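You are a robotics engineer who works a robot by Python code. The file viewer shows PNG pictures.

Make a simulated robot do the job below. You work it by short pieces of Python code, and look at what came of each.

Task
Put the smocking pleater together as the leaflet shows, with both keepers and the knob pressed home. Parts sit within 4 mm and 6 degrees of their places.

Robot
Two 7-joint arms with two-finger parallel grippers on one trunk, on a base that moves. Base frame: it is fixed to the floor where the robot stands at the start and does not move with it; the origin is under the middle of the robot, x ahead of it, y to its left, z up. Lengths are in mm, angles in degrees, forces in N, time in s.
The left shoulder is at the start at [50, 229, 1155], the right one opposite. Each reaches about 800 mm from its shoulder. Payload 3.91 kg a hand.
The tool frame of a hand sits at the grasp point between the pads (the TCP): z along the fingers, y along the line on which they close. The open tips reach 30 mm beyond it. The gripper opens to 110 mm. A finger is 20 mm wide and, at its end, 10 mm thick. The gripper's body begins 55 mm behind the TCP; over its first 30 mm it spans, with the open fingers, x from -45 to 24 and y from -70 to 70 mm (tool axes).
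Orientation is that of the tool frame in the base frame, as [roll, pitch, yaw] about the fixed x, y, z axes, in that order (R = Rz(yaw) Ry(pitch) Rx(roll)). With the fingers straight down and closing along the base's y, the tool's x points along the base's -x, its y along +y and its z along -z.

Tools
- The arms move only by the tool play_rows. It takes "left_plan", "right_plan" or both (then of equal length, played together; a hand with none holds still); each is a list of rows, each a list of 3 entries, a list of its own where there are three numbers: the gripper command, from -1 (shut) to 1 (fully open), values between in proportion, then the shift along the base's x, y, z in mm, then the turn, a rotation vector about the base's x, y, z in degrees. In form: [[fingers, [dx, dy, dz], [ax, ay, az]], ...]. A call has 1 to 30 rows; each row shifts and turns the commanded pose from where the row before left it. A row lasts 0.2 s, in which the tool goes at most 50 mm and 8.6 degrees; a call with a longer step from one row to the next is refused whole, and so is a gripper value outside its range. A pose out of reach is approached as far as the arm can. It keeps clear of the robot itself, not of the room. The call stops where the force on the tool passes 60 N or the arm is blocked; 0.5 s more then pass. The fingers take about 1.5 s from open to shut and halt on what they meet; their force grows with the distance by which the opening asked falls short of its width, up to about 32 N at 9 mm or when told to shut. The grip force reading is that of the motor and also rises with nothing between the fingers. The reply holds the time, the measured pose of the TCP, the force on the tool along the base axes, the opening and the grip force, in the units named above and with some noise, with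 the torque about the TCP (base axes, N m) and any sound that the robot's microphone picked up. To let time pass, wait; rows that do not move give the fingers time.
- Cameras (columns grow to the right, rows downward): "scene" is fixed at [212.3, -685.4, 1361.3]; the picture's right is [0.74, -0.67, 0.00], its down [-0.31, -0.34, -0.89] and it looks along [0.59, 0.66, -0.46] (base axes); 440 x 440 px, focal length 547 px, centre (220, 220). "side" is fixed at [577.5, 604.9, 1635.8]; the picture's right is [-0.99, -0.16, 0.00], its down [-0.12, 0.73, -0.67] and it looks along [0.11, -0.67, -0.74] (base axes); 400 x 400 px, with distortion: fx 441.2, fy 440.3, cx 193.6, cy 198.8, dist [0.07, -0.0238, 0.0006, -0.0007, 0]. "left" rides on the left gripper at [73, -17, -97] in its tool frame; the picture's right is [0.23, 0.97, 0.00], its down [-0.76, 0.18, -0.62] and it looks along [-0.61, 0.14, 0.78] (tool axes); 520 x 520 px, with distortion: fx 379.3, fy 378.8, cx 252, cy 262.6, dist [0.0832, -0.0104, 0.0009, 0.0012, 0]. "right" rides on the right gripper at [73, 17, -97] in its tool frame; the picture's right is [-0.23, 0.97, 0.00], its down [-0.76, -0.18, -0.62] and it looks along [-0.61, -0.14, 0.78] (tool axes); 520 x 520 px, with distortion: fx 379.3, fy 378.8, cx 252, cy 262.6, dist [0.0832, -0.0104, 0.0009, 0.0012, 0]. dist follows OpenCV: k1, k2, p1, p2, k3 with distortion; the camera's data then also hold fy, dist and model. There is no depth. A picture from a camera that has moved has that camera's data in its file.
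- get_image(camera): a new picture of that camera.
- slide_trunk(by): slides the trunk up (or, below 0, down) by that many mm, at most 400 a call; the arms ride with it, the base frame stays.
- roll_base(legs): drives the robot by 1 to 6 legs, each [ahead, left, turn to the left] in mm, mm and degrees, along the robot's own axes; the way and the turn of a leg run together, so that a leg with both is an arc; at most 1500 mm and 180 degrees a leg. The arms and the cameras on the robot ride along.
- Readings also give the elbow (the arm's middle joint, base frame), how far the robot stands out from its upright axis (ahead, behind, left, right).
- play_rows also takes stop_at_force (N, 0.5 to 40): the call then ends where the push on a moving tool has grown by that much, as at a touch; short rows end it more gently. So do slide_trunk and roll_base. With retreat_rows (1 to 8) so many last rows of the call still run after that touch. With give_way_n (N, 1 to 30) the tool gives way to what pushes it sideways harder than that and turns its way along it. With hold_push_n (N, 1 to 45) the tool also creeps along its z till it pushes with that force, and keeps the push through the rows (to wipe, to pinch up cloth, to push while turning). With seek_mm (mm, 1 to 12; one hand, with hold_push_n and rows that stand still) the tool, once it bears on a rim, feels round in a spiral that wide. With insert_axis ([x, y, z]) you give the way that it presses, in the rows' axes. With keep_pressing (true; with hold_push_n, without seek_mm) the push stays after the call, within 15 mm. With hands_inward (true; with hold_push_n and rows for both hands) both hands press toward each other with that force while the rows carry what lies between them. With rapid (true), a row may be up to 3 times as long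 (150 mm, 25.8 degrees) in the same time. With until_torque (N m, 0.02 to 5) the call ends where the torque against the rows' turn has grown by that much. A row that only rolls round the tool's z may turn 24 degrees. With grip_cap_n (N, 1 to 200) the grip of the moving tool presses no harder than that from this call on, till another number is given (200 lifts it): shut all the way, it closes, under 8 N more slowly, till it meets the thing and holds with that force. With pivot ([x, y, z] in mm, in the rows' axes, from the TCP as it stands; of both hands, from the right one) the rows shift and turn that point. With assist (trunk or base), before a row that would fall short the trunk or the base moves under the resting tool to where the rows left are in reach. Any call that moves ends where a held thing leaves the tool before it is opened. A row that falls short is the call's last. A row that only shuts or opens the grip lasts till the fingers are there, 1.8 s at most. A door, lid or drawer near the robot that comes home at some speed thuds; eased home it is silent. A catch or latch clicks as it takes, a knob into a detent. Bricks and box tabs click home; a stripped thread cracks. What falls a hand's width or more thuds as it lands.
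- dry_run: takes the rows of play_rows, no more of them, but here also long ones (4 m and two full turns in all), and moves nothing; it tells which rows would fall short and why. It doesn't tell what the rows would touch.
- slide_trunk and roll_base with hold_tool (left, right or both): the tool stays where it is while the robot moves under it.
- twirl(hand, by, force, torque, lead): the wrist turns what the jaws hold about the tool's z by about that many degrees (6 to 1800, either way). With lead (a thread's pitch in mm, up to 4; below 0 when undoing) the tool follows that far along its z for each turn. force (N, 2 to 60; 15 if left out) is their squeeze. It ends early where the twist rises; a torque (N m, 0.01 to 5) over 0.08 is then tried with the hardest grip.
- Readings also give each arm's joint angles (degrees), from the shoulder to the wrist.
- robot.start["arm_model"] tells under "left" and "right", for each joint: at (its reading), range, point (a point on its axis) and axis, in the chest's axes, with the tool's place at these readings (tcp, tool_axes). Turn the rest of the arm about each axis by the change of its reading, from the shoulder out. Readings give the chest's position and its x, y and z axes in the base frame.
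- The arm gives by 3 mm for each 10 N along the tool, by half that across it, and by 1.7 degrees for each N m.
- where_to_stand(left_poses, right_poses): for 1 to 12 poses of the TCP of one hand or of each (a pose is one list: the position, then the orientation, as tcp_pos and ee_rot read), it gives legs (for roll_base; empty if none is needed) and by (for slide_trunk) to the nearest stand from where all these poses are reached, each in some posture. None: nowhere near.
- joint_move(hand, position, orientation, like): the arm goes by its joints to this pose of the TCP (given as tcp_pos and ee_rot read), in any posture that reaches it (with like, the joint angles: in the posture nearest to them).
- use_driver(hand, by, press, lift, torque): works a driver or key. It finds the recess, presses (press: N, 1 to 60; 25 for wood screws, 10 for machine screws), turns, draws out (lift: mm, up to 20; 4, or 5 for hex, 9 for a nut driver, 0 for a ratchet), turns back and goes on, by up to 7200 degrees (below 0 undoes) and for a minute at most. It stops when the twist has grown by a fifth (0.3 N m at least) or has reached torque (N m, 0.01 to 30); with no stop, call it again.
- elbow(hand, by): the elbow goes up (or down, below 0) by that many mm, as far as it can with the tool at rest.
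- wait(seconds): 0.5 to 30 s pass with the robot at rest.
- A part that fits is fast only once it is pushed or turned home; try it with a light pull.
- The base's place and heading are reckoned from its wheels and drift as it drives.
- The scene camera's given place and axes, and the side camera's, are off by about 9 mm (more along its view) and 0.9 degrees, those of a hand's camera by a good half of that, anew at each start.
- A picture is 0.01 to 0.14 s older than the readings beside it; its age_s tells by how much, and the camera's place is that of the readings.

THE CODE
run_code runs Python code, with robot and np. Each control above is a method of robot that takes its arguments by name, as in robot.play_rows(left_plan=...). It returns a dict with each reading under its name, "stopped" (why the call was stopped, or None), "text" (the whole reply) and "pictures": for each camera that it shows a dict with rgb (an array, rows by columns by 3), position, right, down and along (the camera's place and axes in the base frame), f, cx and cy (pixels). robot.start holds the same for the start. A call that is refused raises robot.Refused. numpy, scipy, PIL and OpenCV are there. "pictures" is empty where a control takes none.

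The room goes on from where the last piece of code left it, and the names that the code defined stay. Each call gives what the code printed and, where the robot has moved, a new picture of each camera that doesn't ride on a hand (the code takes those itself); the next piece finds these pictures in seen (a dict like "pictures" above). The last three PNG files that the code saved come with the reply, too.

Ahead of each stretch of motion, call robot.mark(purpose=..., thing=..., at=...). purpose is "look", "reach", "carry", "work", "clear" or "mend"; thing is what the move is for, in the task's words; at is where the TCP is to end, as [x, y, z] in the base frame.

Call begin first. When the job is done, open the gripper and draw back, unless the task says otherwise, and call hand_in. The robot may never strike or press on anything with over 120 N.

Request:
begin()

```text
The code runs in /workdir/runs/start0.
t: 0.0
left_tcp_pos: [444.6, 96.3, 1182.7]
left_ee_rot: [179.9, 0.0, 179.9]
left_contact_force: [0.2, 0.2, -0.3]
left_ft_torque: [0.0, -0.01, 0.0]
left_gripper_width: 109.9
left_grasp_force: 0.1
left_joint angles: [110.9, 25.5, -78.7, 87.0, -71.1, 110.5, -113.2]
left_elbow: [315.8, 348.0, 1260.9]
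right_tcp_pos: [297.9, -190.4, 1185.2]
right_ee_rot: [-180.0, 0.0, 180.0]
right_contact_force: [-1.0, 0.5, -0.1]
right_ft_torque: [0.04, 0.0, 0.02]
right_gripper_width: 110.0
right_grasp_force: 0.0
right_joint angles: [110.3, 49.6, -64.9, 121.5, -54.6, 115.2, -96.8]
right_elbow: [248.5, -453.9, 1238.6]
trunk travel left (down, up): [-375.0, 128.0]
robot x, y, heading: [-2.4, 3.0, -0.1]
stands out: [490.0, 295.0, 411.0, 521.0]
chest position: [0.6, -0.4, 1155.1]
chest axes: [[1.0, 0.0, 0.0], [0.0, 1.0, 0.0], [0.0, 0.0, 1.0]]
at 0 s; pictures: scene, side
```

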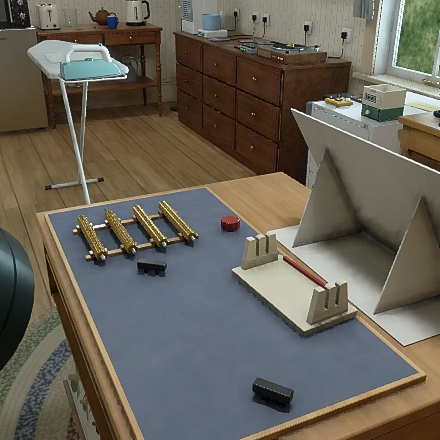

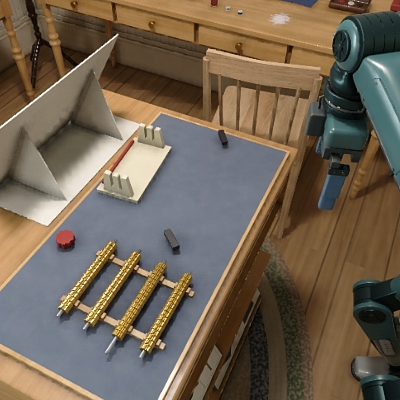

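```python
from PIL import Image
import cv2, json
print(robot.start.keys())
print(robot.start['text'] if 'text' in robot.start else '')
def save(p,name,s=1):
    im=Image.fromarray(np.asarray(p['rgb']).astype(np.uint8))
    if s!=1: im=im.resize((int(im.width*s),int(im.height*s)),Image.LANCZOS)
    im.save(name)
P0={}
for c in ['scene','side','left','right']:
    r=robot.get_image(camera=c)
    p=r['pictures'][c]; P0[c]=p
    print(c,{k:v for k,v in p.items() if k!='rgb'})
save(P0['left'],'l.png',2);save(P0['right'],'r.png',2)
save(P0['scene'],'s.png',3)
print(robot.start['arm_model'])
```

```text
dict_keys(['stopped', 'text', 't', 'left_tcp_pos', 'left_ee_rot', 'left_contact_force', 'left_ft_torque', 'left_gripper_width', 'left_grasp_force', 'left_joint angles', 'left_elbow', 'right_tcp_pos', 'right_ee_rot', 'right_contact_force', 'right_ft_torque', 'right_gripper_width', 'right_grasp_force', 'right_joint angles', 'right_elbow', 'trunk travel left (down, up)', 'robot x, y, heading', 'stands out', 'chest position', 'chest axes', 'pictures', 'arm_model'])
t: 0.0
left_tcp_pos: [444.6, 96.3, 1182.7]
left_ee_rot: [179.9, 0.0, 179.9]
left_contact_force: [0.2, 0.2, -0.3]
left_ft_torque: [0.0, -0.01, 0.0]
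left_gripper_width: 109.9
left_grasp_force: 0.1
left_joint angles: [110.9, 25.5, -78.7, 87.0, -71.1, 110.5, -113.2]
left_elbow: [315.8, 348.0, 1260.9]
right_tcp_pos: [297.9, -190.4, 1185.2]
right_ee_rot: [-180.0, 0.0, 180.0]
right_contact_force: [-1.0, 0.5, -0.1]
right_ft_torque: [0.04, 0.0, 0.02]
right_gripper_width: 110.0
right_grasp_force: 0.0
right_joint angles: [110.3, 49.6, -64.9, 121.5, -54.6, 115.2, -96.8]
right_elbow: [248.5, -453.9, 1238.6]
trunk travel left (down, up): [-375.0, 128.0]
robot x, y, heading: [-2.4, 3.0, -0.1]
stands out: [490.0, 295.0, 411.0, 521.0]
chest position: [0.6, -0.4, 1155.1]
chest axes: [[1.0, 0.0, 0.0], [0.0, 1.0, 0.0], [0.0, 0.0, 1.0]]
scene {'position': array([ 212.3, -685.4, 1361.3]), 'right': array([ 0.743 , -0.6693,  0.    ]), 'down': array([-0.3069, -0.3406, -0.8887]), 'along': array([ 0.5948,  0.6603, -0.4585]), 'f': 547.3, 'cx': 220.0, 'cy': 220.0, 'age_s': 0.04}
side {'position': array([ 577.5,  604.9, 1635.8]), 'right': array([-0.9871, -0.16  ,  0.    ]), 'down': array([-0.1181,  0.7285, -0.6748]), 'along': array([ 0.108 , -0.6661, -0.738 ]), 'f': 441.2, 'cx': 193.6, 'cy': 198.8, 'fy': 440.3, 'dist': array([ 0.07  , -0.0238,  0.0006, -0.0007,  0.    ]), 'model': 'radial', 'age_s': 0.012}
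left {'position': array([ 371.9,   79.1, 1280. ]), 'right': array([-2.271e-01,  9.739e-01, -3.000e-04]), 'down': array([0.7619, 0.1778, 0.6228]), 'along': array([ 0.6066,  0.1412, -0.7824]), 'f': 379.3, 'cx': 252.0, 'cy': 262.6, 'fy': 378.8, 'dist': array([ 0.0832, -0.0104,  0.0009,  0.0012,  0.    ]), 'model': 'radial', 'age_s': 0.024}
right {'position': array([ 224. , -174.7, 1281.7]), 'right': array([2.268e-01, 9.739e-01, 7.000e-04]), 'down': array([ 0.761 , -0.1777,  0.6239]), 'along': array([ 0.6078, -0.141 , -0.7815]), 'f': 379.3, 'cx': 252.0, 'cy': 262.6, 'fy': 378.8, 'dist': array([ 0.0832, -0.0104,  0.0009,  0.0012,  0.    ]), 'model': 'radial', 'age_s': 0.019}
{'left': {'at': [110.87, 25.55, -78.7, 86.98, -71.09, 110.5, -113.21], 'range': [[-66.0, 170.0], [-23.0, 147.0], [-147.0, 147.0], [2.0, 144.0], [-164.0, 164.0], [-115.0, 115.0], [-172.0, 172.0]], 'point': [[50.0, 164.6, 0.0], [50.0, 229.0, 0.0], [128.4, 269.1, 29.9], [317.9, 345.0, 106.3], [369.8, 271.9, 146.0], [445.1, 96.3, 217.4], [445.1, 96.3, 162.4]], 'axis': [[0.0, -1.0, 0.0], [-0.3562, 0.0, 0.9344], [-0.8431, -0.4312, -0.3214], [0.4283, -0.1768, -0.8862], [-0.3693, 0.8608, -0.3502], [0.919, 0.3942, -0.0002], [0.0002, 0.0001, 1.0]], 'slides': [False, False, False, False, False, False, False], 'tcp': [445.1, 96.3, 27.4], 'tool_axes': [[-1.0, -0.0002, 0.0002], [-0.0002, 1.0, -0.0001], [-0.0002, -0.0001, -1.0]]}, 'right': {'at': [110.26, 49.55, -64.9, 121.52, -54.6, 115.16, -96.83], 'range': [[-66.0, 170.0], [-23.0, 147.0], [-147.0, 147.0], [2.0, 144.0], [-164.0, 164.0], [-115.0, 115.0], [-172.0, 172.0]], 'point': [[50.0, -164.6, 0.0], [50.0, -229.0, 0.0], [106.6, -299.8, 20.9], [248.7, -453.2, 82.4], [274.6, -373.7, 133.7], [296.6, -190.4, 220.4], [296.6, -190.4, 165.4]], 'axis': [[0.0, -1.0, 0.0], [0.3462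, 0.0, -0.9382], [0.6086, -0.761, 0.2246], [-0.6164, -0.2752, 0.7378], [0.1077, 0.8987, 0.4252], [-0.9929, 0.119, 0.0], [0.0, 0.0, -1.0]], 'slides': [False, False, False, False, False, False, False], 'tcp': [296.6, -190.4, 30.4], 'tool_axes': [[-1.0, 0.0, 0.0], [0.0, 1.0, 0.0], [0.0, 0.0, -1.0]]}}
at 0 s; pictures: l.png, r.png, s.png
```

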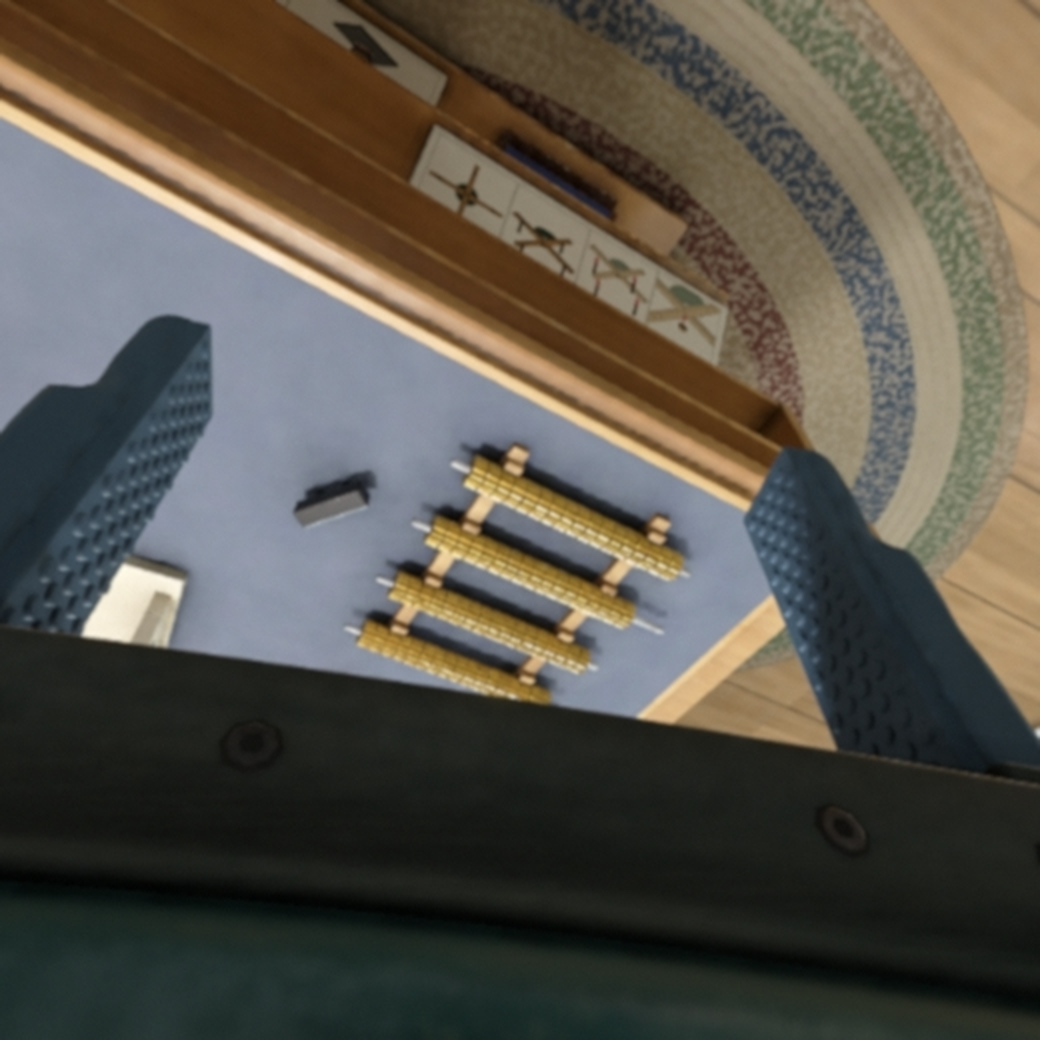

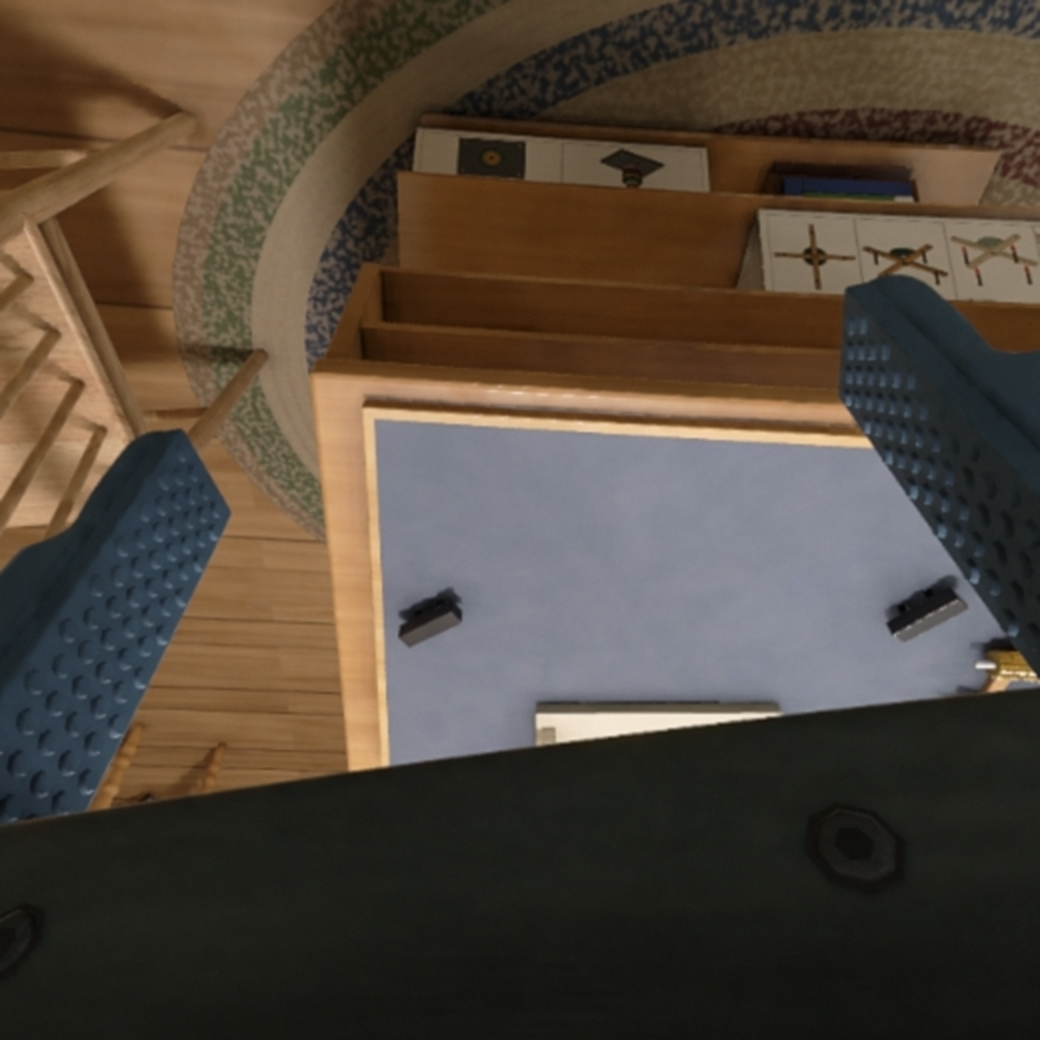

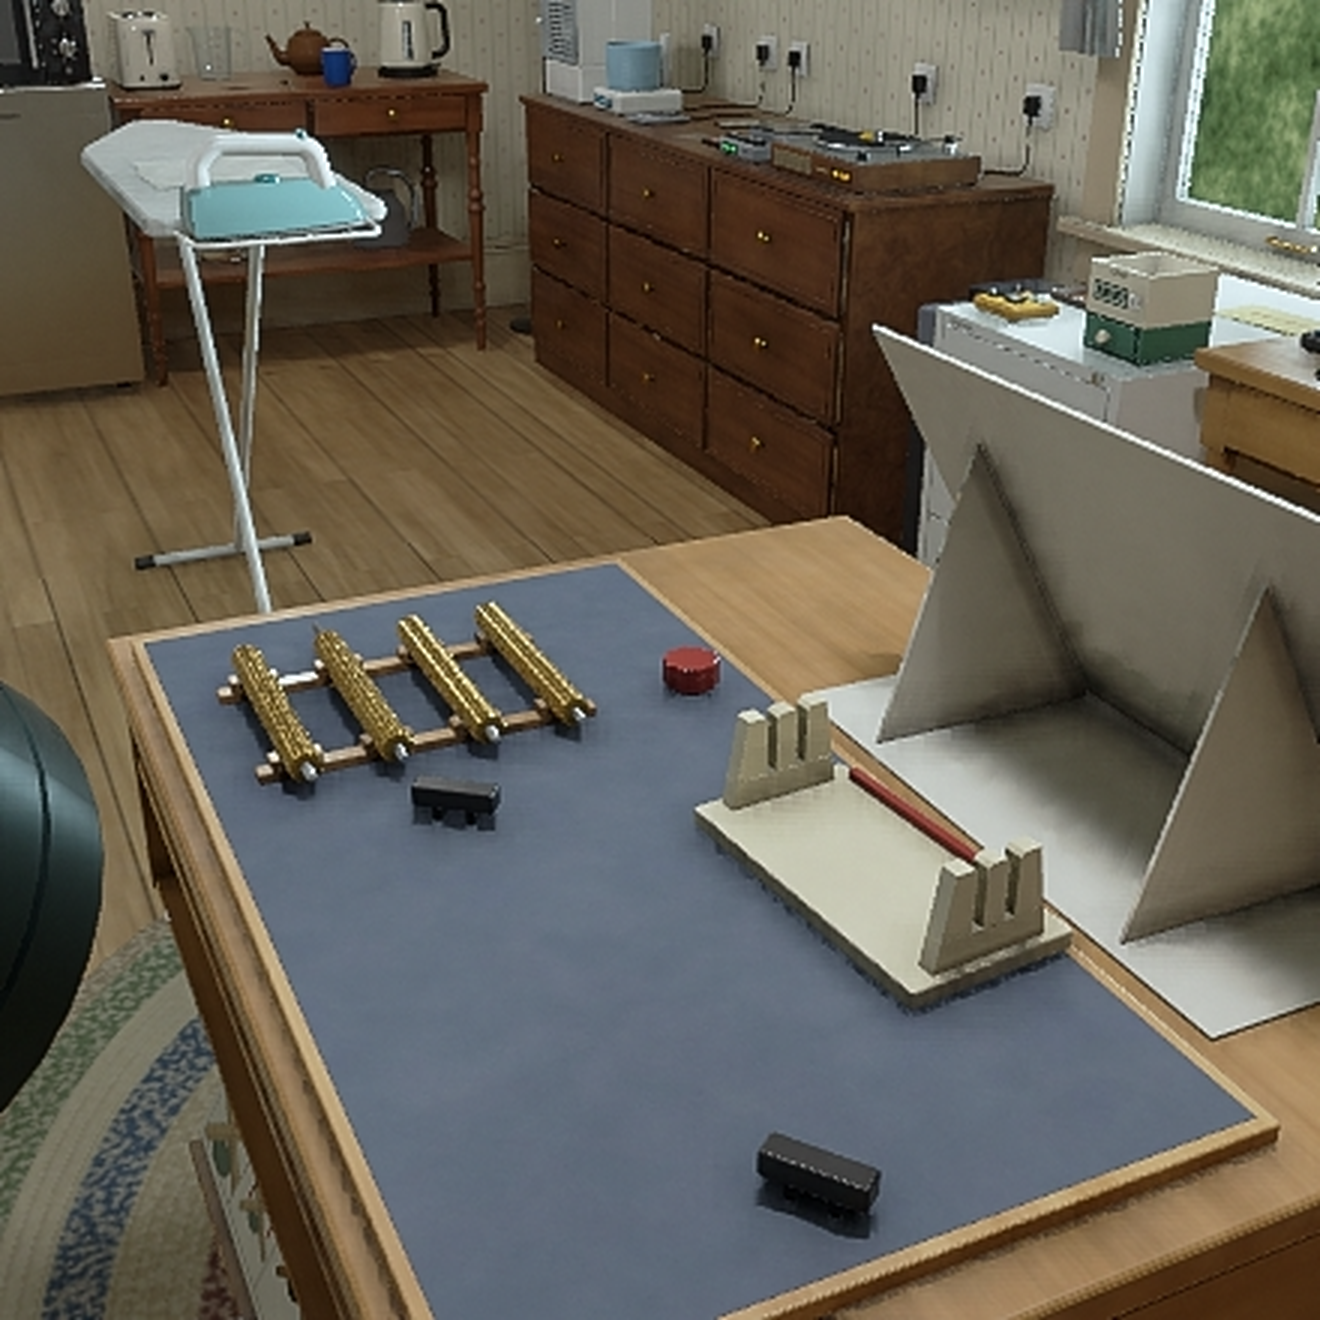

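```python
save(P0['side'],'side.png',3)
def crop(p,box,s,name):
    im=Image.fromarray(np.asarray(p['rgb']).astype(np.uint8)).crop(box)
    im=im.resize((int(im.width*s),int(im.height*s)),Image.BICUBIC); im.save(name)
crop(P0['side'],(40,110,240,370),5,'side2.png')
crop(P0['scene'],(220,200,380,350),7,'sc2.png')
```

```text
at 0 s; pictures: side.png, side2.png, sc2.png
```

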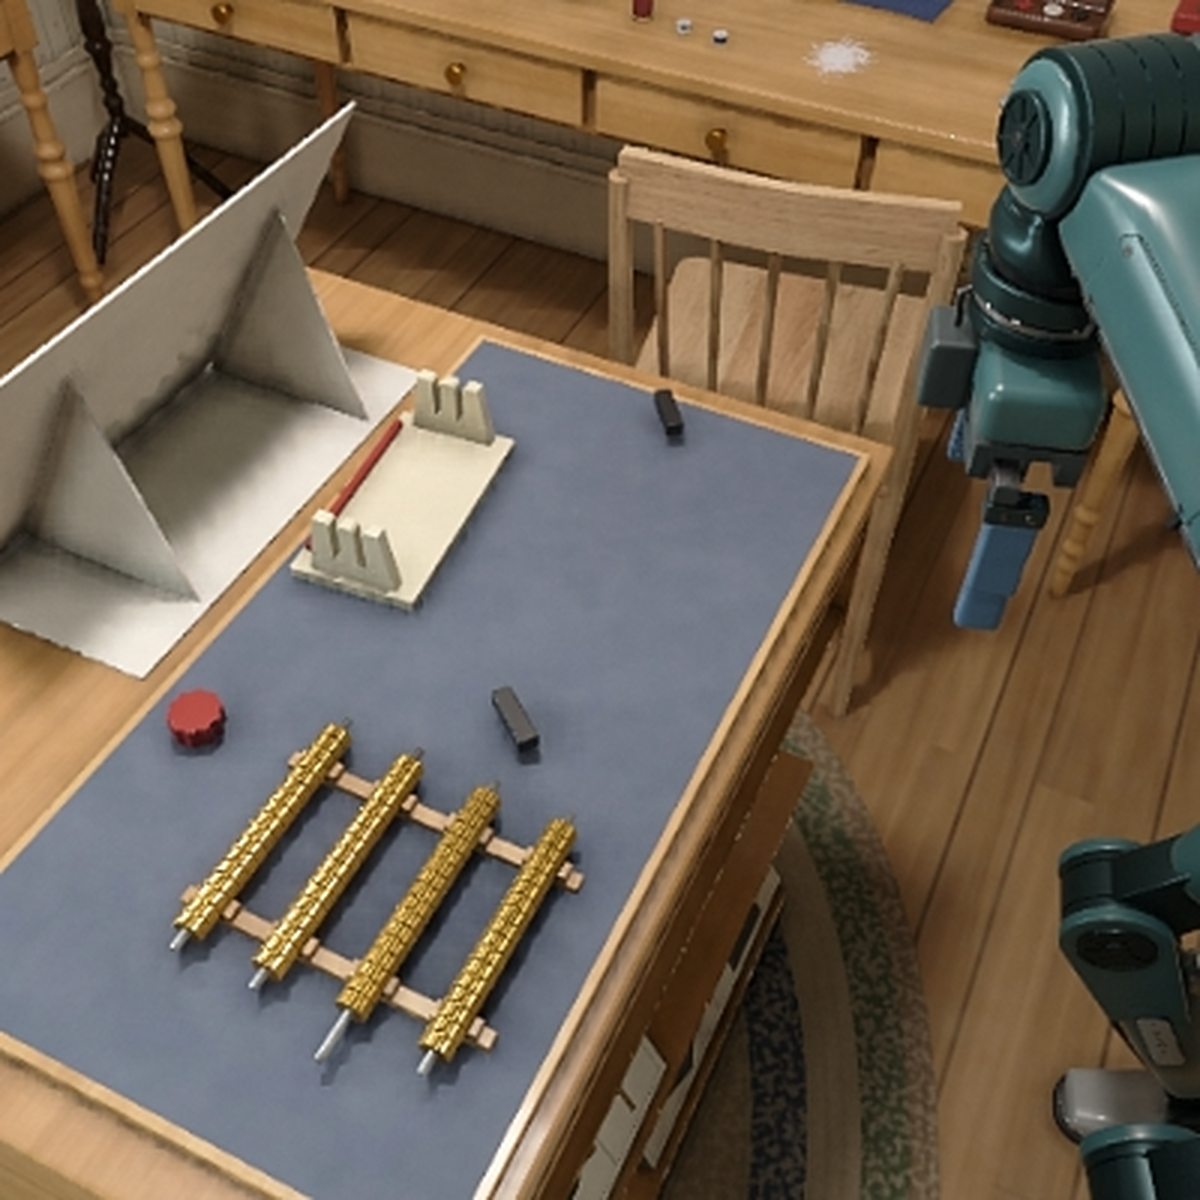

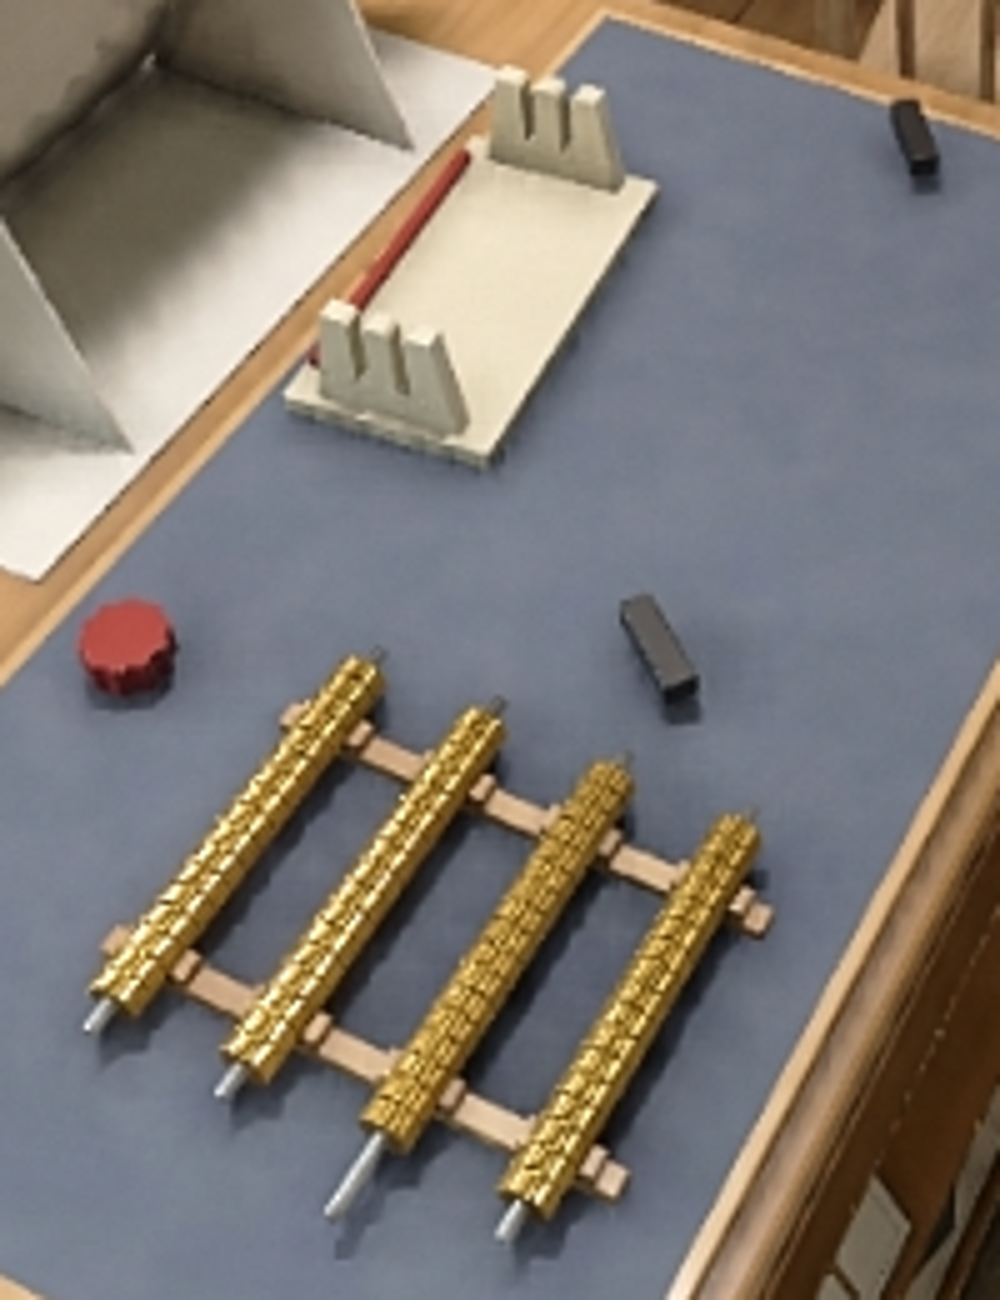

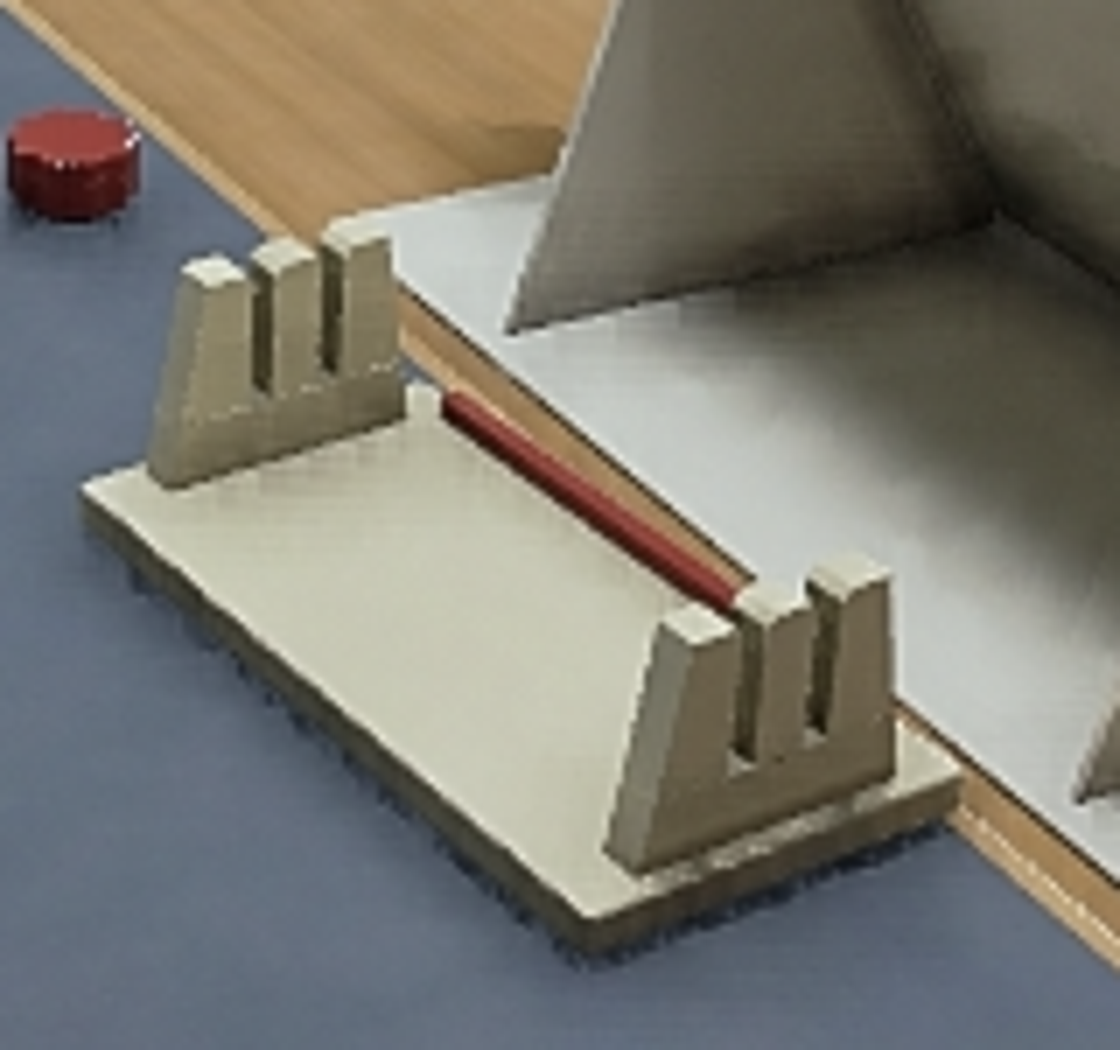

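```python
from scipy.spatial.transform import Rotation as Rot
from scipy.optimize import least_squares
def Kof(p): return np.array([[p['f'],0,p['cx']],[0,p.get('fy',p['f']),p['cy']],[0,0,1.]])
def Rof(p): 
    R=np.array([p['right'],p['down'],p['along']],float)
    U,_,V=np.linalg.svd(R); return U@V
def ray(p,uv):
    d=p.get('dist',np.zeros(5))
    x=cv2.undistortPoints(np.array([[uv]],float),Kof(p),np.array(d,float))[0,0]
    v=Rof(p).T@np.array([x[0],x[1],1.]); return np.array(p['position'],float),v/np.linalg.norm(v)
def proj(p,X):
    X=np.atleast_2d(np.array(X,float))
    Xc=(X-np.array(p['position']))@Rof(p).T
    uv,_=cv2.projectPoints(Xc,np.zeros(3),np.zeros(3),Kof(p),np.array(p.get('dist',np.zeros(5)),float))
    return uv[:,0,:]
def tri(obs):
    A=np.zeros((3,3));b=np.zeros(3);rs=[]
    for p,uv in obs:
        o,v=ray(p,uv);M=np.eye(3)-np.outer(v,v);A+=M;b+=M@o;rs.append((o,M))
    X=np.linalg.solve(A,b)
    return X,[round(float(np.linalg.norm(M@(X-o))),1) for o,M in rs]
def onz(p,uv,z):
    o,v=ray(p,uv);return o+v*(z-o[2])/v[2]
np.set_printoptions(precision=1,suppress=True)
S,D=P0['scene'],P0['side']
pts={
'knob top':((691/3,657/3),(196/3,712/3)),
'keeperR top':((820/3,1160/3),(668/3,408/3)),
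'keeperL top':((456/3,785/3),(513/3,714/3)),
'base near R':((910/3,992/3),(514/3,438/3)),
'base near L':((696/3,808/3),(412/3,602/3)),
'mat far R':((1255/3,1120/3),(485/3,342/3)),
'stand R corner':((1213/3,1037/3),(420/3,372/3)),
'stand L corner':((802/3,695/3),(143/3,677/3)),
'gusset L foot':((878/3,741/3),(199/3,600/3)),
'gusset R foot':((1122/3,942/3),(366/3,419/3)),
'gusset L top':((982/3,443/3),(72/3,375/3)),
'gusset R top':((1268/3,588/3),(280/3,208/3)),
'gusset L back':((1087/3,692/3),(25/3,535/3)),
}
for k,(a,b) in pts.items():
    print(k,*tri([(S,np.array(a)-.5),(D,np.array(b)-.5)]))
```

```text
knob top [938.1  64.5 842.3] [21.4, 21.4]
keeperR top [ 637.  -338.9  848.6] [17.7, 17.7]
keeperL top [707.4  26.5 844. ] [19.4, 19.4]
base near R [ 768.6 -281.2  839.2] [20.6, 20.6]
base near L [811.5 -76.1 834.4] [20.6, 20.6]
mat far R [ 832.4 -438.9  821.8] [18.7, 18.7]
stand R corner [ 885.  -388.3  813.5] [21.8, 21.8]
stand L corner [1005.1   16.6  808.9] [23.5, 23.5]
gusset L foot [991.2 -67.  811.2] [22.5, 22.5]
gusset R foot [ 918.  -310.7  813.9] [21.6, 21.6]
gusset L top [1048.   -85.1 1019.5] [21.9, 21.9]
gusset R top [ 974.  -326.2 1020. ] [19.0, 19.0]
gusset L back [1164.5 -115.8  808.4] [23.3, 23.3]
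at 0 s; pictures: none, as the robot has not moved
```

```python
def corr(p,c):
    # correction c: 3 shift (camera axes, mm), 3 rot (deg, camera axes)
    R=Rof(p); q=dict(p)
    q['position']=np.array(p['position'])+R.T@c[:3]
    R2=Rot.from_rotvec(np.radians(c[3:6])).as_matrix()@R
    q['right'],q['down'],q['along']=R2
    return q
def u(a,b,s,o=(0,0)): return np.array([a/s+o[0]-.5,b/s+o[1]-.5])
sd=lambda a,b:u(a,b,5,(40,110)); s3=lambda a,b:u(a,b,3); h2=lambda a,b:u(a,b,2); s7=lambda a,b:u(a,b,7,(220,200))
OB={
'r1m':{'left':h2(453,464),'side':sd(757,805),'scene':s3(311,773),'right':h2(979,665)},
'r2m':{'left':h2(414,523),'side':sd(632,755),'scene':s3(402,753)},
'r3m':{'left':h2(378,580),'side':sd(503,700),'scene':s3(494,735)},
'r4m':{'left':h2(346,628),'side':sd(383,651),'scene':s3(581,716)},
'r1p':{'left':h2(689,575),'side':sd(505,1237)},
'r2p':{'left':h2(663,632),'side':sd(330,1214)},
'r3p':{'left':h2(597,668),'side':sd(221,1092)},
'kL':{'left':h2(333,507),'side':sd(658,640),'scene':s3(456,785),'right':h2(930,618)},
'kR':{'side':sd(914,128),'scene':s3(820,1160),'right':h2(432,628)},
'bNR':{'side':sd(658,184),'scene':s7(592,918),'right':h2(537,712)},
'bNL':{'side':sd(489,457),'scene':s7(82,487),'right':h2(779,711),'left':h2(186,578)},
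'matNR':{'side':s3(862,458),'right':h2(376,421)},
'matFR':{'scene':s3(1255,1120),'side':s3(485,342)},
'knob':{'scene':s3(691,657),'side':sd(128,636)},
'stR':{'scene':s3(1213,1037),'side':s3(420,372)},
'stL':{'scene':s3(802,695),'side':s3(143,677)},
'gLf':{'scene':s3(878,741),'side':s3(199,600)},
'gRf':{'scene':s3(1122,942),'side':s3(366,419)},
'gLt':{'scene':s3(982,443),'side':s3(72,375)},
'gRt':{'scene':s3(1268,588),'side':s3(280,208)},
'gLb':{'scene':s3(1087,692),'side':s3(25,535)},
}
cams=['scene','side','left','right']
names=list(OB)
X0=np.array([tri([(P0[c],uv) for c,uv in OB[n].items()])[0] for n in names])
sig={'scene':[5,5,8,.55,.55,.55],'side':[5,5,8,.55,.55,.55],'left':[3,3,4,.3,.3,.3],'right':[3,3,4,.3,.3,.3]}
def res(x):
    C={c:corr(P0[c],x[6*i:6*i+6]) for i,c in enumerate(cams)}
    X=x[24:].reshape(-1,3);r=[]
    for n,P in zip(names,X):
        for c,uv in OB[n].items(): r+=list((proj(C[c],P)[0]-uv)/0.7)
    for i,c in enumerate(cams): r+=list(x[6*i:6*i+6]/sig[c])
    return np.array(r)
sol=least_squares(res,np.r_[np.zeros(24),X0.ravel()],loss='soft_l1')
CC={c:sol.x[6*i:6*i+6] for i,c in enumerate(cams)}
np.set_printoptions(precision=2,suppress=True)
print(CC, np.sqrt(np.mean(res(sol.x)**2)))
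PT=dict(zip(names,sol.x[24:].reshape(-1,3)))
for n in names: print(n,PT[n].round(1))
C0={c:corr(P0[c],CC[c]) for c in cams}
```

```text
{'scene': array([ 2.48, -1.07,  3.16, -1.69, -0.49,  0.08]), 'side': array([ 0.9 , -0.12,  1.  ,  0.35, -0.57,  0.01]), 'left': array([0.32, 0.45, 0.76, 0.11, 0.01, 0.05]), 'right': array([-0.41, -0.93, -1.27, -0.15,  0.1 ,  0.12])} 8.101978135276932
r1m [654.7 109.  861.3]
r2m [709.3  92.8 861.8]
r3m [768.6  74.9 861.6]
r4m [826.2  57.2 861.5]
r1p [713.8 299.6 859. ]
r2p [776.2 301.8 859.6]
r3p [829.1 263.7 860. ]
kL [707.7  36.6 863.2]
kR [ 635.8 -330.4  861.8]
bNR [ 768.1 -273.4  851.8]
bNL [810.7 -66.2 851.6]
matNR [ 459.8 -320.4  834.8]
matFR [ 828.4 -430.4  836.3]
knob [935.8  69.1 864.9]
stR [ 880.2 -379.8  828. ]
stL [1001.9   21.3  831.5]
gLf [987.8 -61.7 832.2]
gRf [ 913.7 -303.3  830.2]
gLt [1043.7  -83.8 1036.1]
gRt [ 968.5 -323.7 1033.1]
gLb [1157.6 -112.2  830.5]
at 0 s; pictures: none, as the robot has not moved
```

```python
for n in names:
    print(n,{c:(proj(C0[c],PT[n])[0]-uv).round(1) for c,uv in OB[n].items()})
```

```text
r1m {'left': array([-0.6, -0.2]), 'side': array([-0.6, -0.6]), 'scene': array([0.8, 0. ]), 'right': array([ 31.3, -56.2])}
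r2m {'left': array([ 0.4, -0.2]), 'side': array([-0.1, -0.6]), 'scene': array([0.1, 0.1])}
r3m {'left': array([ 0.2, -0.5]), 'side': array([-0. , -0.2]), 'scene': array([ 0.4, -0.4])}
r4m {'left': array([ 0.2, -0.2]), 'side': array([-0. , -0.3]), 'scene': array([ 0.1, -0.1])}
r1p {'left': array([ 0.1, -0.1]), 'side': array([-0.2, -0.2])}
r2p {'left': array([-0.2,  0.2]), 'side': array([0.2, 0.3])}
r3p {'left': array([-0.3,  0.3]), 'side': array([0.2, 0.4])}
kL {'left': array([0.3, 0.3]), 'side': array([0.4, 0.8]), 'scene': array([-1. ,  0.1]), 'right': array([-4.3,  1.9])}
kR {'side': array([0.5, 0. ]), 'scene': array([0. , 0.4]), 'right': array([0.4, 0.6])}
bNR {'side': array([-0. ,  0.1]), 'scene': array([-0. , -0.1]), 'right': array([-0.1,  0. ])}
bNL {'side': array([-0.2,  0.6]), 'scene': array([-0.7, -0.1]), 'right': array([-0.6, -0.3]), 'left': array([-0.3,  0.6])}
matNR {'side': array([-0.2, -0.2]), 'right': array([ 0. , -0.1])}
matFR {'scene': array([-0.1,  0.1]), 'side': array([-0.1, -0.2])}
knob {'scene': array([-0.2,  0.2]), 'side': array([-0.2, -0.2])}
stR {'scene': array([ 0.3, -0.3]), 'side': array([0.6, 0.9])}
stL {'scene': array([ 0.2, -0.2]), 'side': array([0.2, 0.2])}
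gLf {'scene': array([ 0., -0.]), 'side': array([0., 0.])}
gRf {'scene': array([ 0.2, -0.2]), 'side': array([0.3, 0.4])}
gLt {'scene': array([ 0., -0.]), 'side': array([0., 0.])}
gRt {'scene': array([-0.1,  0.2]), 'side': array([-0.1, -0.3])}
gLb {'scene': array([-0.3,  0.3]), 'side': array([-0.3, -0.5])}
at 0 s; pictures: none, as the robot has not moved
```

```python
del OB['r1m']['right']; del OB['kL']['right']
sol=least_squares(res,np.r_[np.zeros(24),X0.ravel()],loss='soft_l1')
CC={c:sol.x[6*i:6*i+6] for i,c in enumerate(cams)}
print(CC, np.sqrt(np.mean(res(sol.x)**2)))
PT=dict(zip(names,sol.x[24:].reshape(-1,3)))
C0={c:corr(P0[c],CC[c]) for c in cams}
for n in names: print(n,PT[n].round(1))
print('table NR',onz(C0['right'],h2(313,373),828), onz(C0['side'],s3(892,449),828))
print('table NL',onz(C0['scene'],s3(108,639),828))
print('table FL',onz(C0['scene'],s3(848,517),828))
print('mat NL',onz(C0['scene'],s3(146,645),835),'mat FL',onz(C0['scene'],s3(615,564),835))
# board plane
a,b,c_=PT['gLt'],PT['gRt'],PT['gLb']
n=np.cross(b-a,c_-a);n/=np.linalg.norm(n);print(n)
def onpl(p,uv,a,n):
    o,v=ray(p,uv);return o+v*((a-o)@n)/(v@n)
print('top L',onpl(C0['scene'],s3(874,325),a,n),'top R',onpl(C0['side'],s3(354,103),a,n))
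crop(P0['right'],(170,40,520,220),4,'r2.png')
```

```text
{'scene': array([ 3.14, -1.84,  1.1 , -1.61, -0.46,  0.04]), 'side': array([ 1.54, -0.22,  0.18,  0.36, -0.56,  0.06]), 'left': array([ 0.75,  0.2 , -1.47,  0.07,  0.03,  0.03]), 'right': array([-0.15, -0.77,  1.98, -0.13,  0.17,  0.07])} 0.47712913493341985
r1m [653.3 109.7 861.3]
r2m [708.9  92.6 861.4]
r3m [768.4  74.6 861.2]
r4m [826.   56.9 861. ]
r1p [713.  299.9 859.1]
r2p [775.6 302.1 859.7]
r3p [828.7 263.9 860.1]
kL [708.2  35.3 862.5]
kR [ 635.9 -330.9  861.3]
bNR [ 768.1 -274.1  851.2]
bNL [810.7 -67.2 851.1]
matNR [ 459.8 -319.8  836.1]
matFR [ 828.7 -431.5  835.6]
knob [935.9  68.9 864.2]
stR [ 880.5 -380.8  827.2]
stL [1002.1   21.1  830.6]
gLf [988.1 -62.1 831.3]
gRf [ 914.  -304.1  829.4]
gLt [1044.2  -84.2 1035.6]
gRt [ 969.  -324.5 1032.7]
gLb [1158.2 -112.6  829.4]
table NR [ 421.22 -350.55  828.  ] [ 431.28 -344.7   828.  ]
table NL [676.8  447.68 828.  ]
table FL [1302.27  245.23  828.  ]
mat NL [687.22 403.62 835.  ] mat FL [1056.55  289.23  835.  ]
[ 0.83 -0.26  0.49]
top L [1036.39    4.39 1096.1 ] top R [ 911.4  -376.6  1101.25]
at 0 s; pictures: r2.png
```

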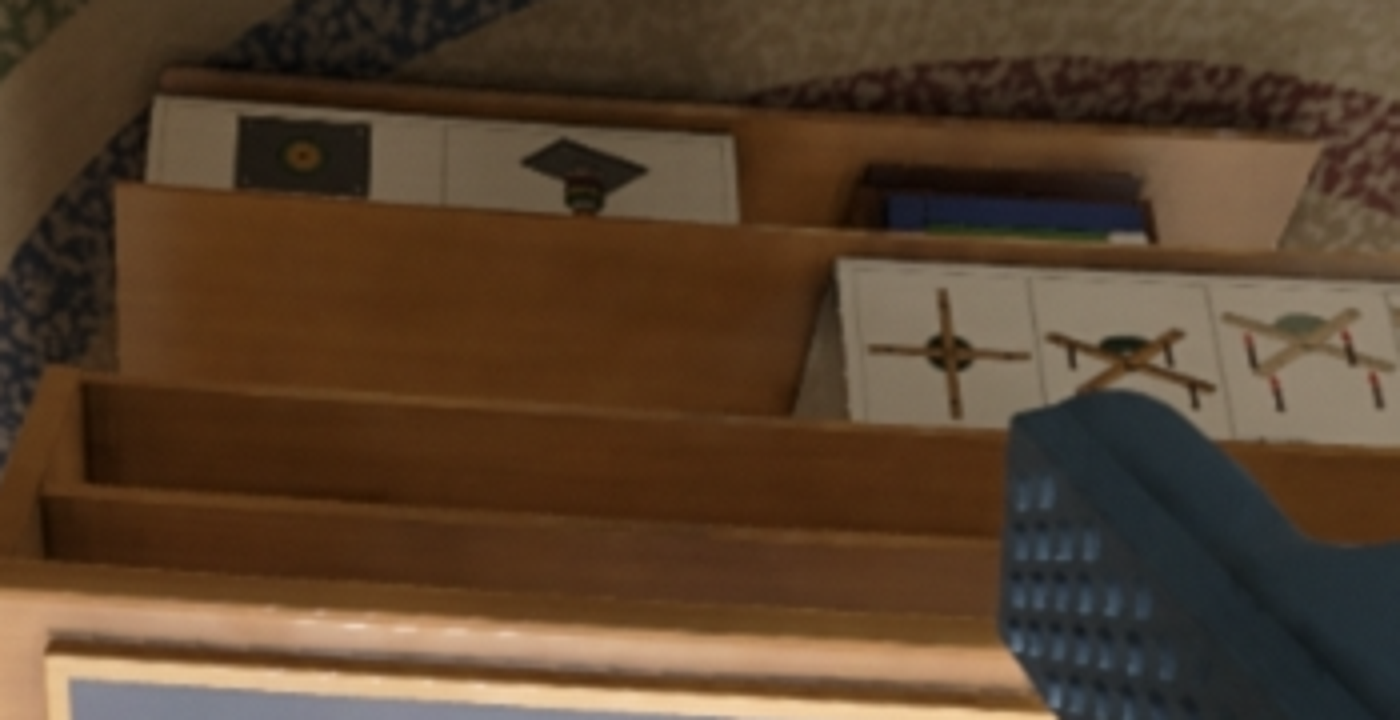

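```python
th=np.radians(-17.5); U=np.array([np.cos(th),np.sin(th),0]); V=np.array([-np.sin(th),np.cos(th),0])
def uv_(X): return np.array([X@U,X@V,X[2]]).round(0)
for nm,px,z in [('iron foot a',(138,565),0),('iron foot b',(310,542),0),('iron leg hidden',(265,608),0),('dresser far',(536,362),0),('dresser mid',(700,478),0),('dresser',(770,522),0),
  ('console leg',(482,348),0),('console leg2',(162,386),0),('fridge',(140,385),0),('rug',(165,915),0)]:
    X=onz(C0['scene'],s3(*px),z);print(nm,X.round(0),uv_(X))
for z in (700,800,850,900):
  print(z)
  for nm,px in [('dresser top far',(522,97)),('dresser top near',(850,203)),('dresser top back',(1053,188)),('white top L',(925,305)),('white top R',(1130,385)),('wood tbl corner',(1197,350)),('iron board nose',(385,210)),('iron board L',(82,155))]:
    X=onz(C0['scene'],s3(*px),z);print('  ',nm,X.round(0),uv_(X))
for nm,px,z in [('leg1',(92,292),0),('leg2',(190,232),0),('tripod',(100,262),0),('leg3',(341,200),0),('chair leg',(842,712),0),('caster',(1058,1110),50),('leg4',(1058,595),0),('basearm',(1062,870),300),('basearm2',(1083,1150),300)]:
    X=onz(C0['side'],s3(*px),z);print(nm,X.round(0),uv_(X))
crop(P0['scene'],(240,0,440,220),6,'sc3.png')
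crop(P0['scene'],(0,0,220,240),5,'sc4.png')
```

```text
iron foot a [1611. 2520.    0.] [ 779. 2888.    0.]
iron foot b [1961. 2390.    0.] [1152. 2869.    0.]
iron leg hidden [1697. 2132.    0.] [ 978. 2544.    0.]
dresser far [3281. 3234.    0.] [2156. 4071.    0.]
dresser mid [2916. 2119.    0.] [2144. 2898.    0.]
dresser [2825. 1787.    0.] [2157. 2554.    0.]
console leg [3256. 3477.    0.] [2059. 4295.    0.]
console leg2 [2299. 3755.    0.] [1063. 4272.    0.]
fridge [2256. 3807.    0.] [1006. 4309.    0.]
rug [1026. 1257.    0.] [ 601. 1508.    0.]
700
   dresser top far [3674. 3770.  700.] [2370. 4700.  700.]
   dresser top near [3050. 1790.  700.] [2371. 2624.  700.]
   dresser top back [3555. 1606.  700.] [2907. 2601.  700.]
   white top L [2426. 1064.  700.] [1994. 1745.  700.]
   white top R [2269.  557.  700.] [1996. 1214.  700.]
   wood tbl corner [2513.  597.  700.] [2218. 1325.  700.]
   iron board nose [2225. 2398.  700.] [1401. 2956.  700.]
   iron board L [2067. 3548.  700.] [ 904. 4005.  700.]
800
   dresser top far [3152. 3097.  800.] [2075. 3901.  800.]
   dresser top near [2622. 1416.  800.] [2075. 2139.  800.]
   dresser top back [3051. 1260.  800.] [2531. 2119.  800.]
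   white top L [2093.  800.  800.] [1755. 1392.  800.]
   white top R [1959.  370.  800.] [1757.  941.  800.]
   wood tbl corner [2167.  403.  800.] [1945. 1036.  800.]
   iron board nose [1921. 1932.  800.] [1252. 2420.  800.]
   iron board L [1787. 2909.  800.] [ 830. 3312.  800.]
850
   dresser top far [2891. 2761.  850.] [1927. 3502.  850.]
   dresser top near [2408. 1229.  850.] [1927. 1896.  850.]
   dresser top back [2799. 1087.  850.] [2342. 1878.  850.]
   white top L [1926.  668.  850.] [1636. 1216.  850.]
   white top R [1804.  276.  850.] [1638.  805.  850.]
   wood tbl corner [1993.  307.  850.] [1809.  892.  850.]
   iron board nose [1770. 1699.  850.] [1177. 2153.  850.]
   iron board L [1648. 2589.  850.] [ 793. 2965.  850.]
900
   dresser top far [2630. 2424.  900.] [1779. 3103.  900.]
   dresser top near [2194. 1042.  900.] [1779. 1654.  900.]
   dresser top back [2547.  914.  900.] [2154. 1638.  900.]
   white top L [1759.  536.  900.] [1516. 1040.  900.]
   white top R [1649.  182.  900.] [1518.  669.  900.]
   wood tbl corner [1820.  210.  900.] [1672.  747.  900.]
   iron board nose [1618. 1467.  900.] [1102. 1885.  900.]
   iron board L [1508. 2270.  900.] [ 756. 2618.  900.]
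leg1 [ 1921. -1536.     0.] [2294. -888.    0.]
leg2 [ 1802. -1784.     0.] [ 2255. -1160.     0.]
tripod [ 1946. -1641.     0.] [2350. -980.    0.]
leg3 [ 1516. -1968.     0.] [ 2037. -1421.     0.]
chair leg [ 359. -687.    0.] [ 549. -547.    0.]
caster [102. -95.  50.] [126. -60.  50.]
leg4 [  12. -991.    0.] [ 310. -942.    0.]
basearm [ 147. -264.  300.] [ 220. -207.  300.]
basearm2 [157.  51. 300.] [134.  96. 300.]
at 0 s; pictures: sc3.png, sc4.png
```

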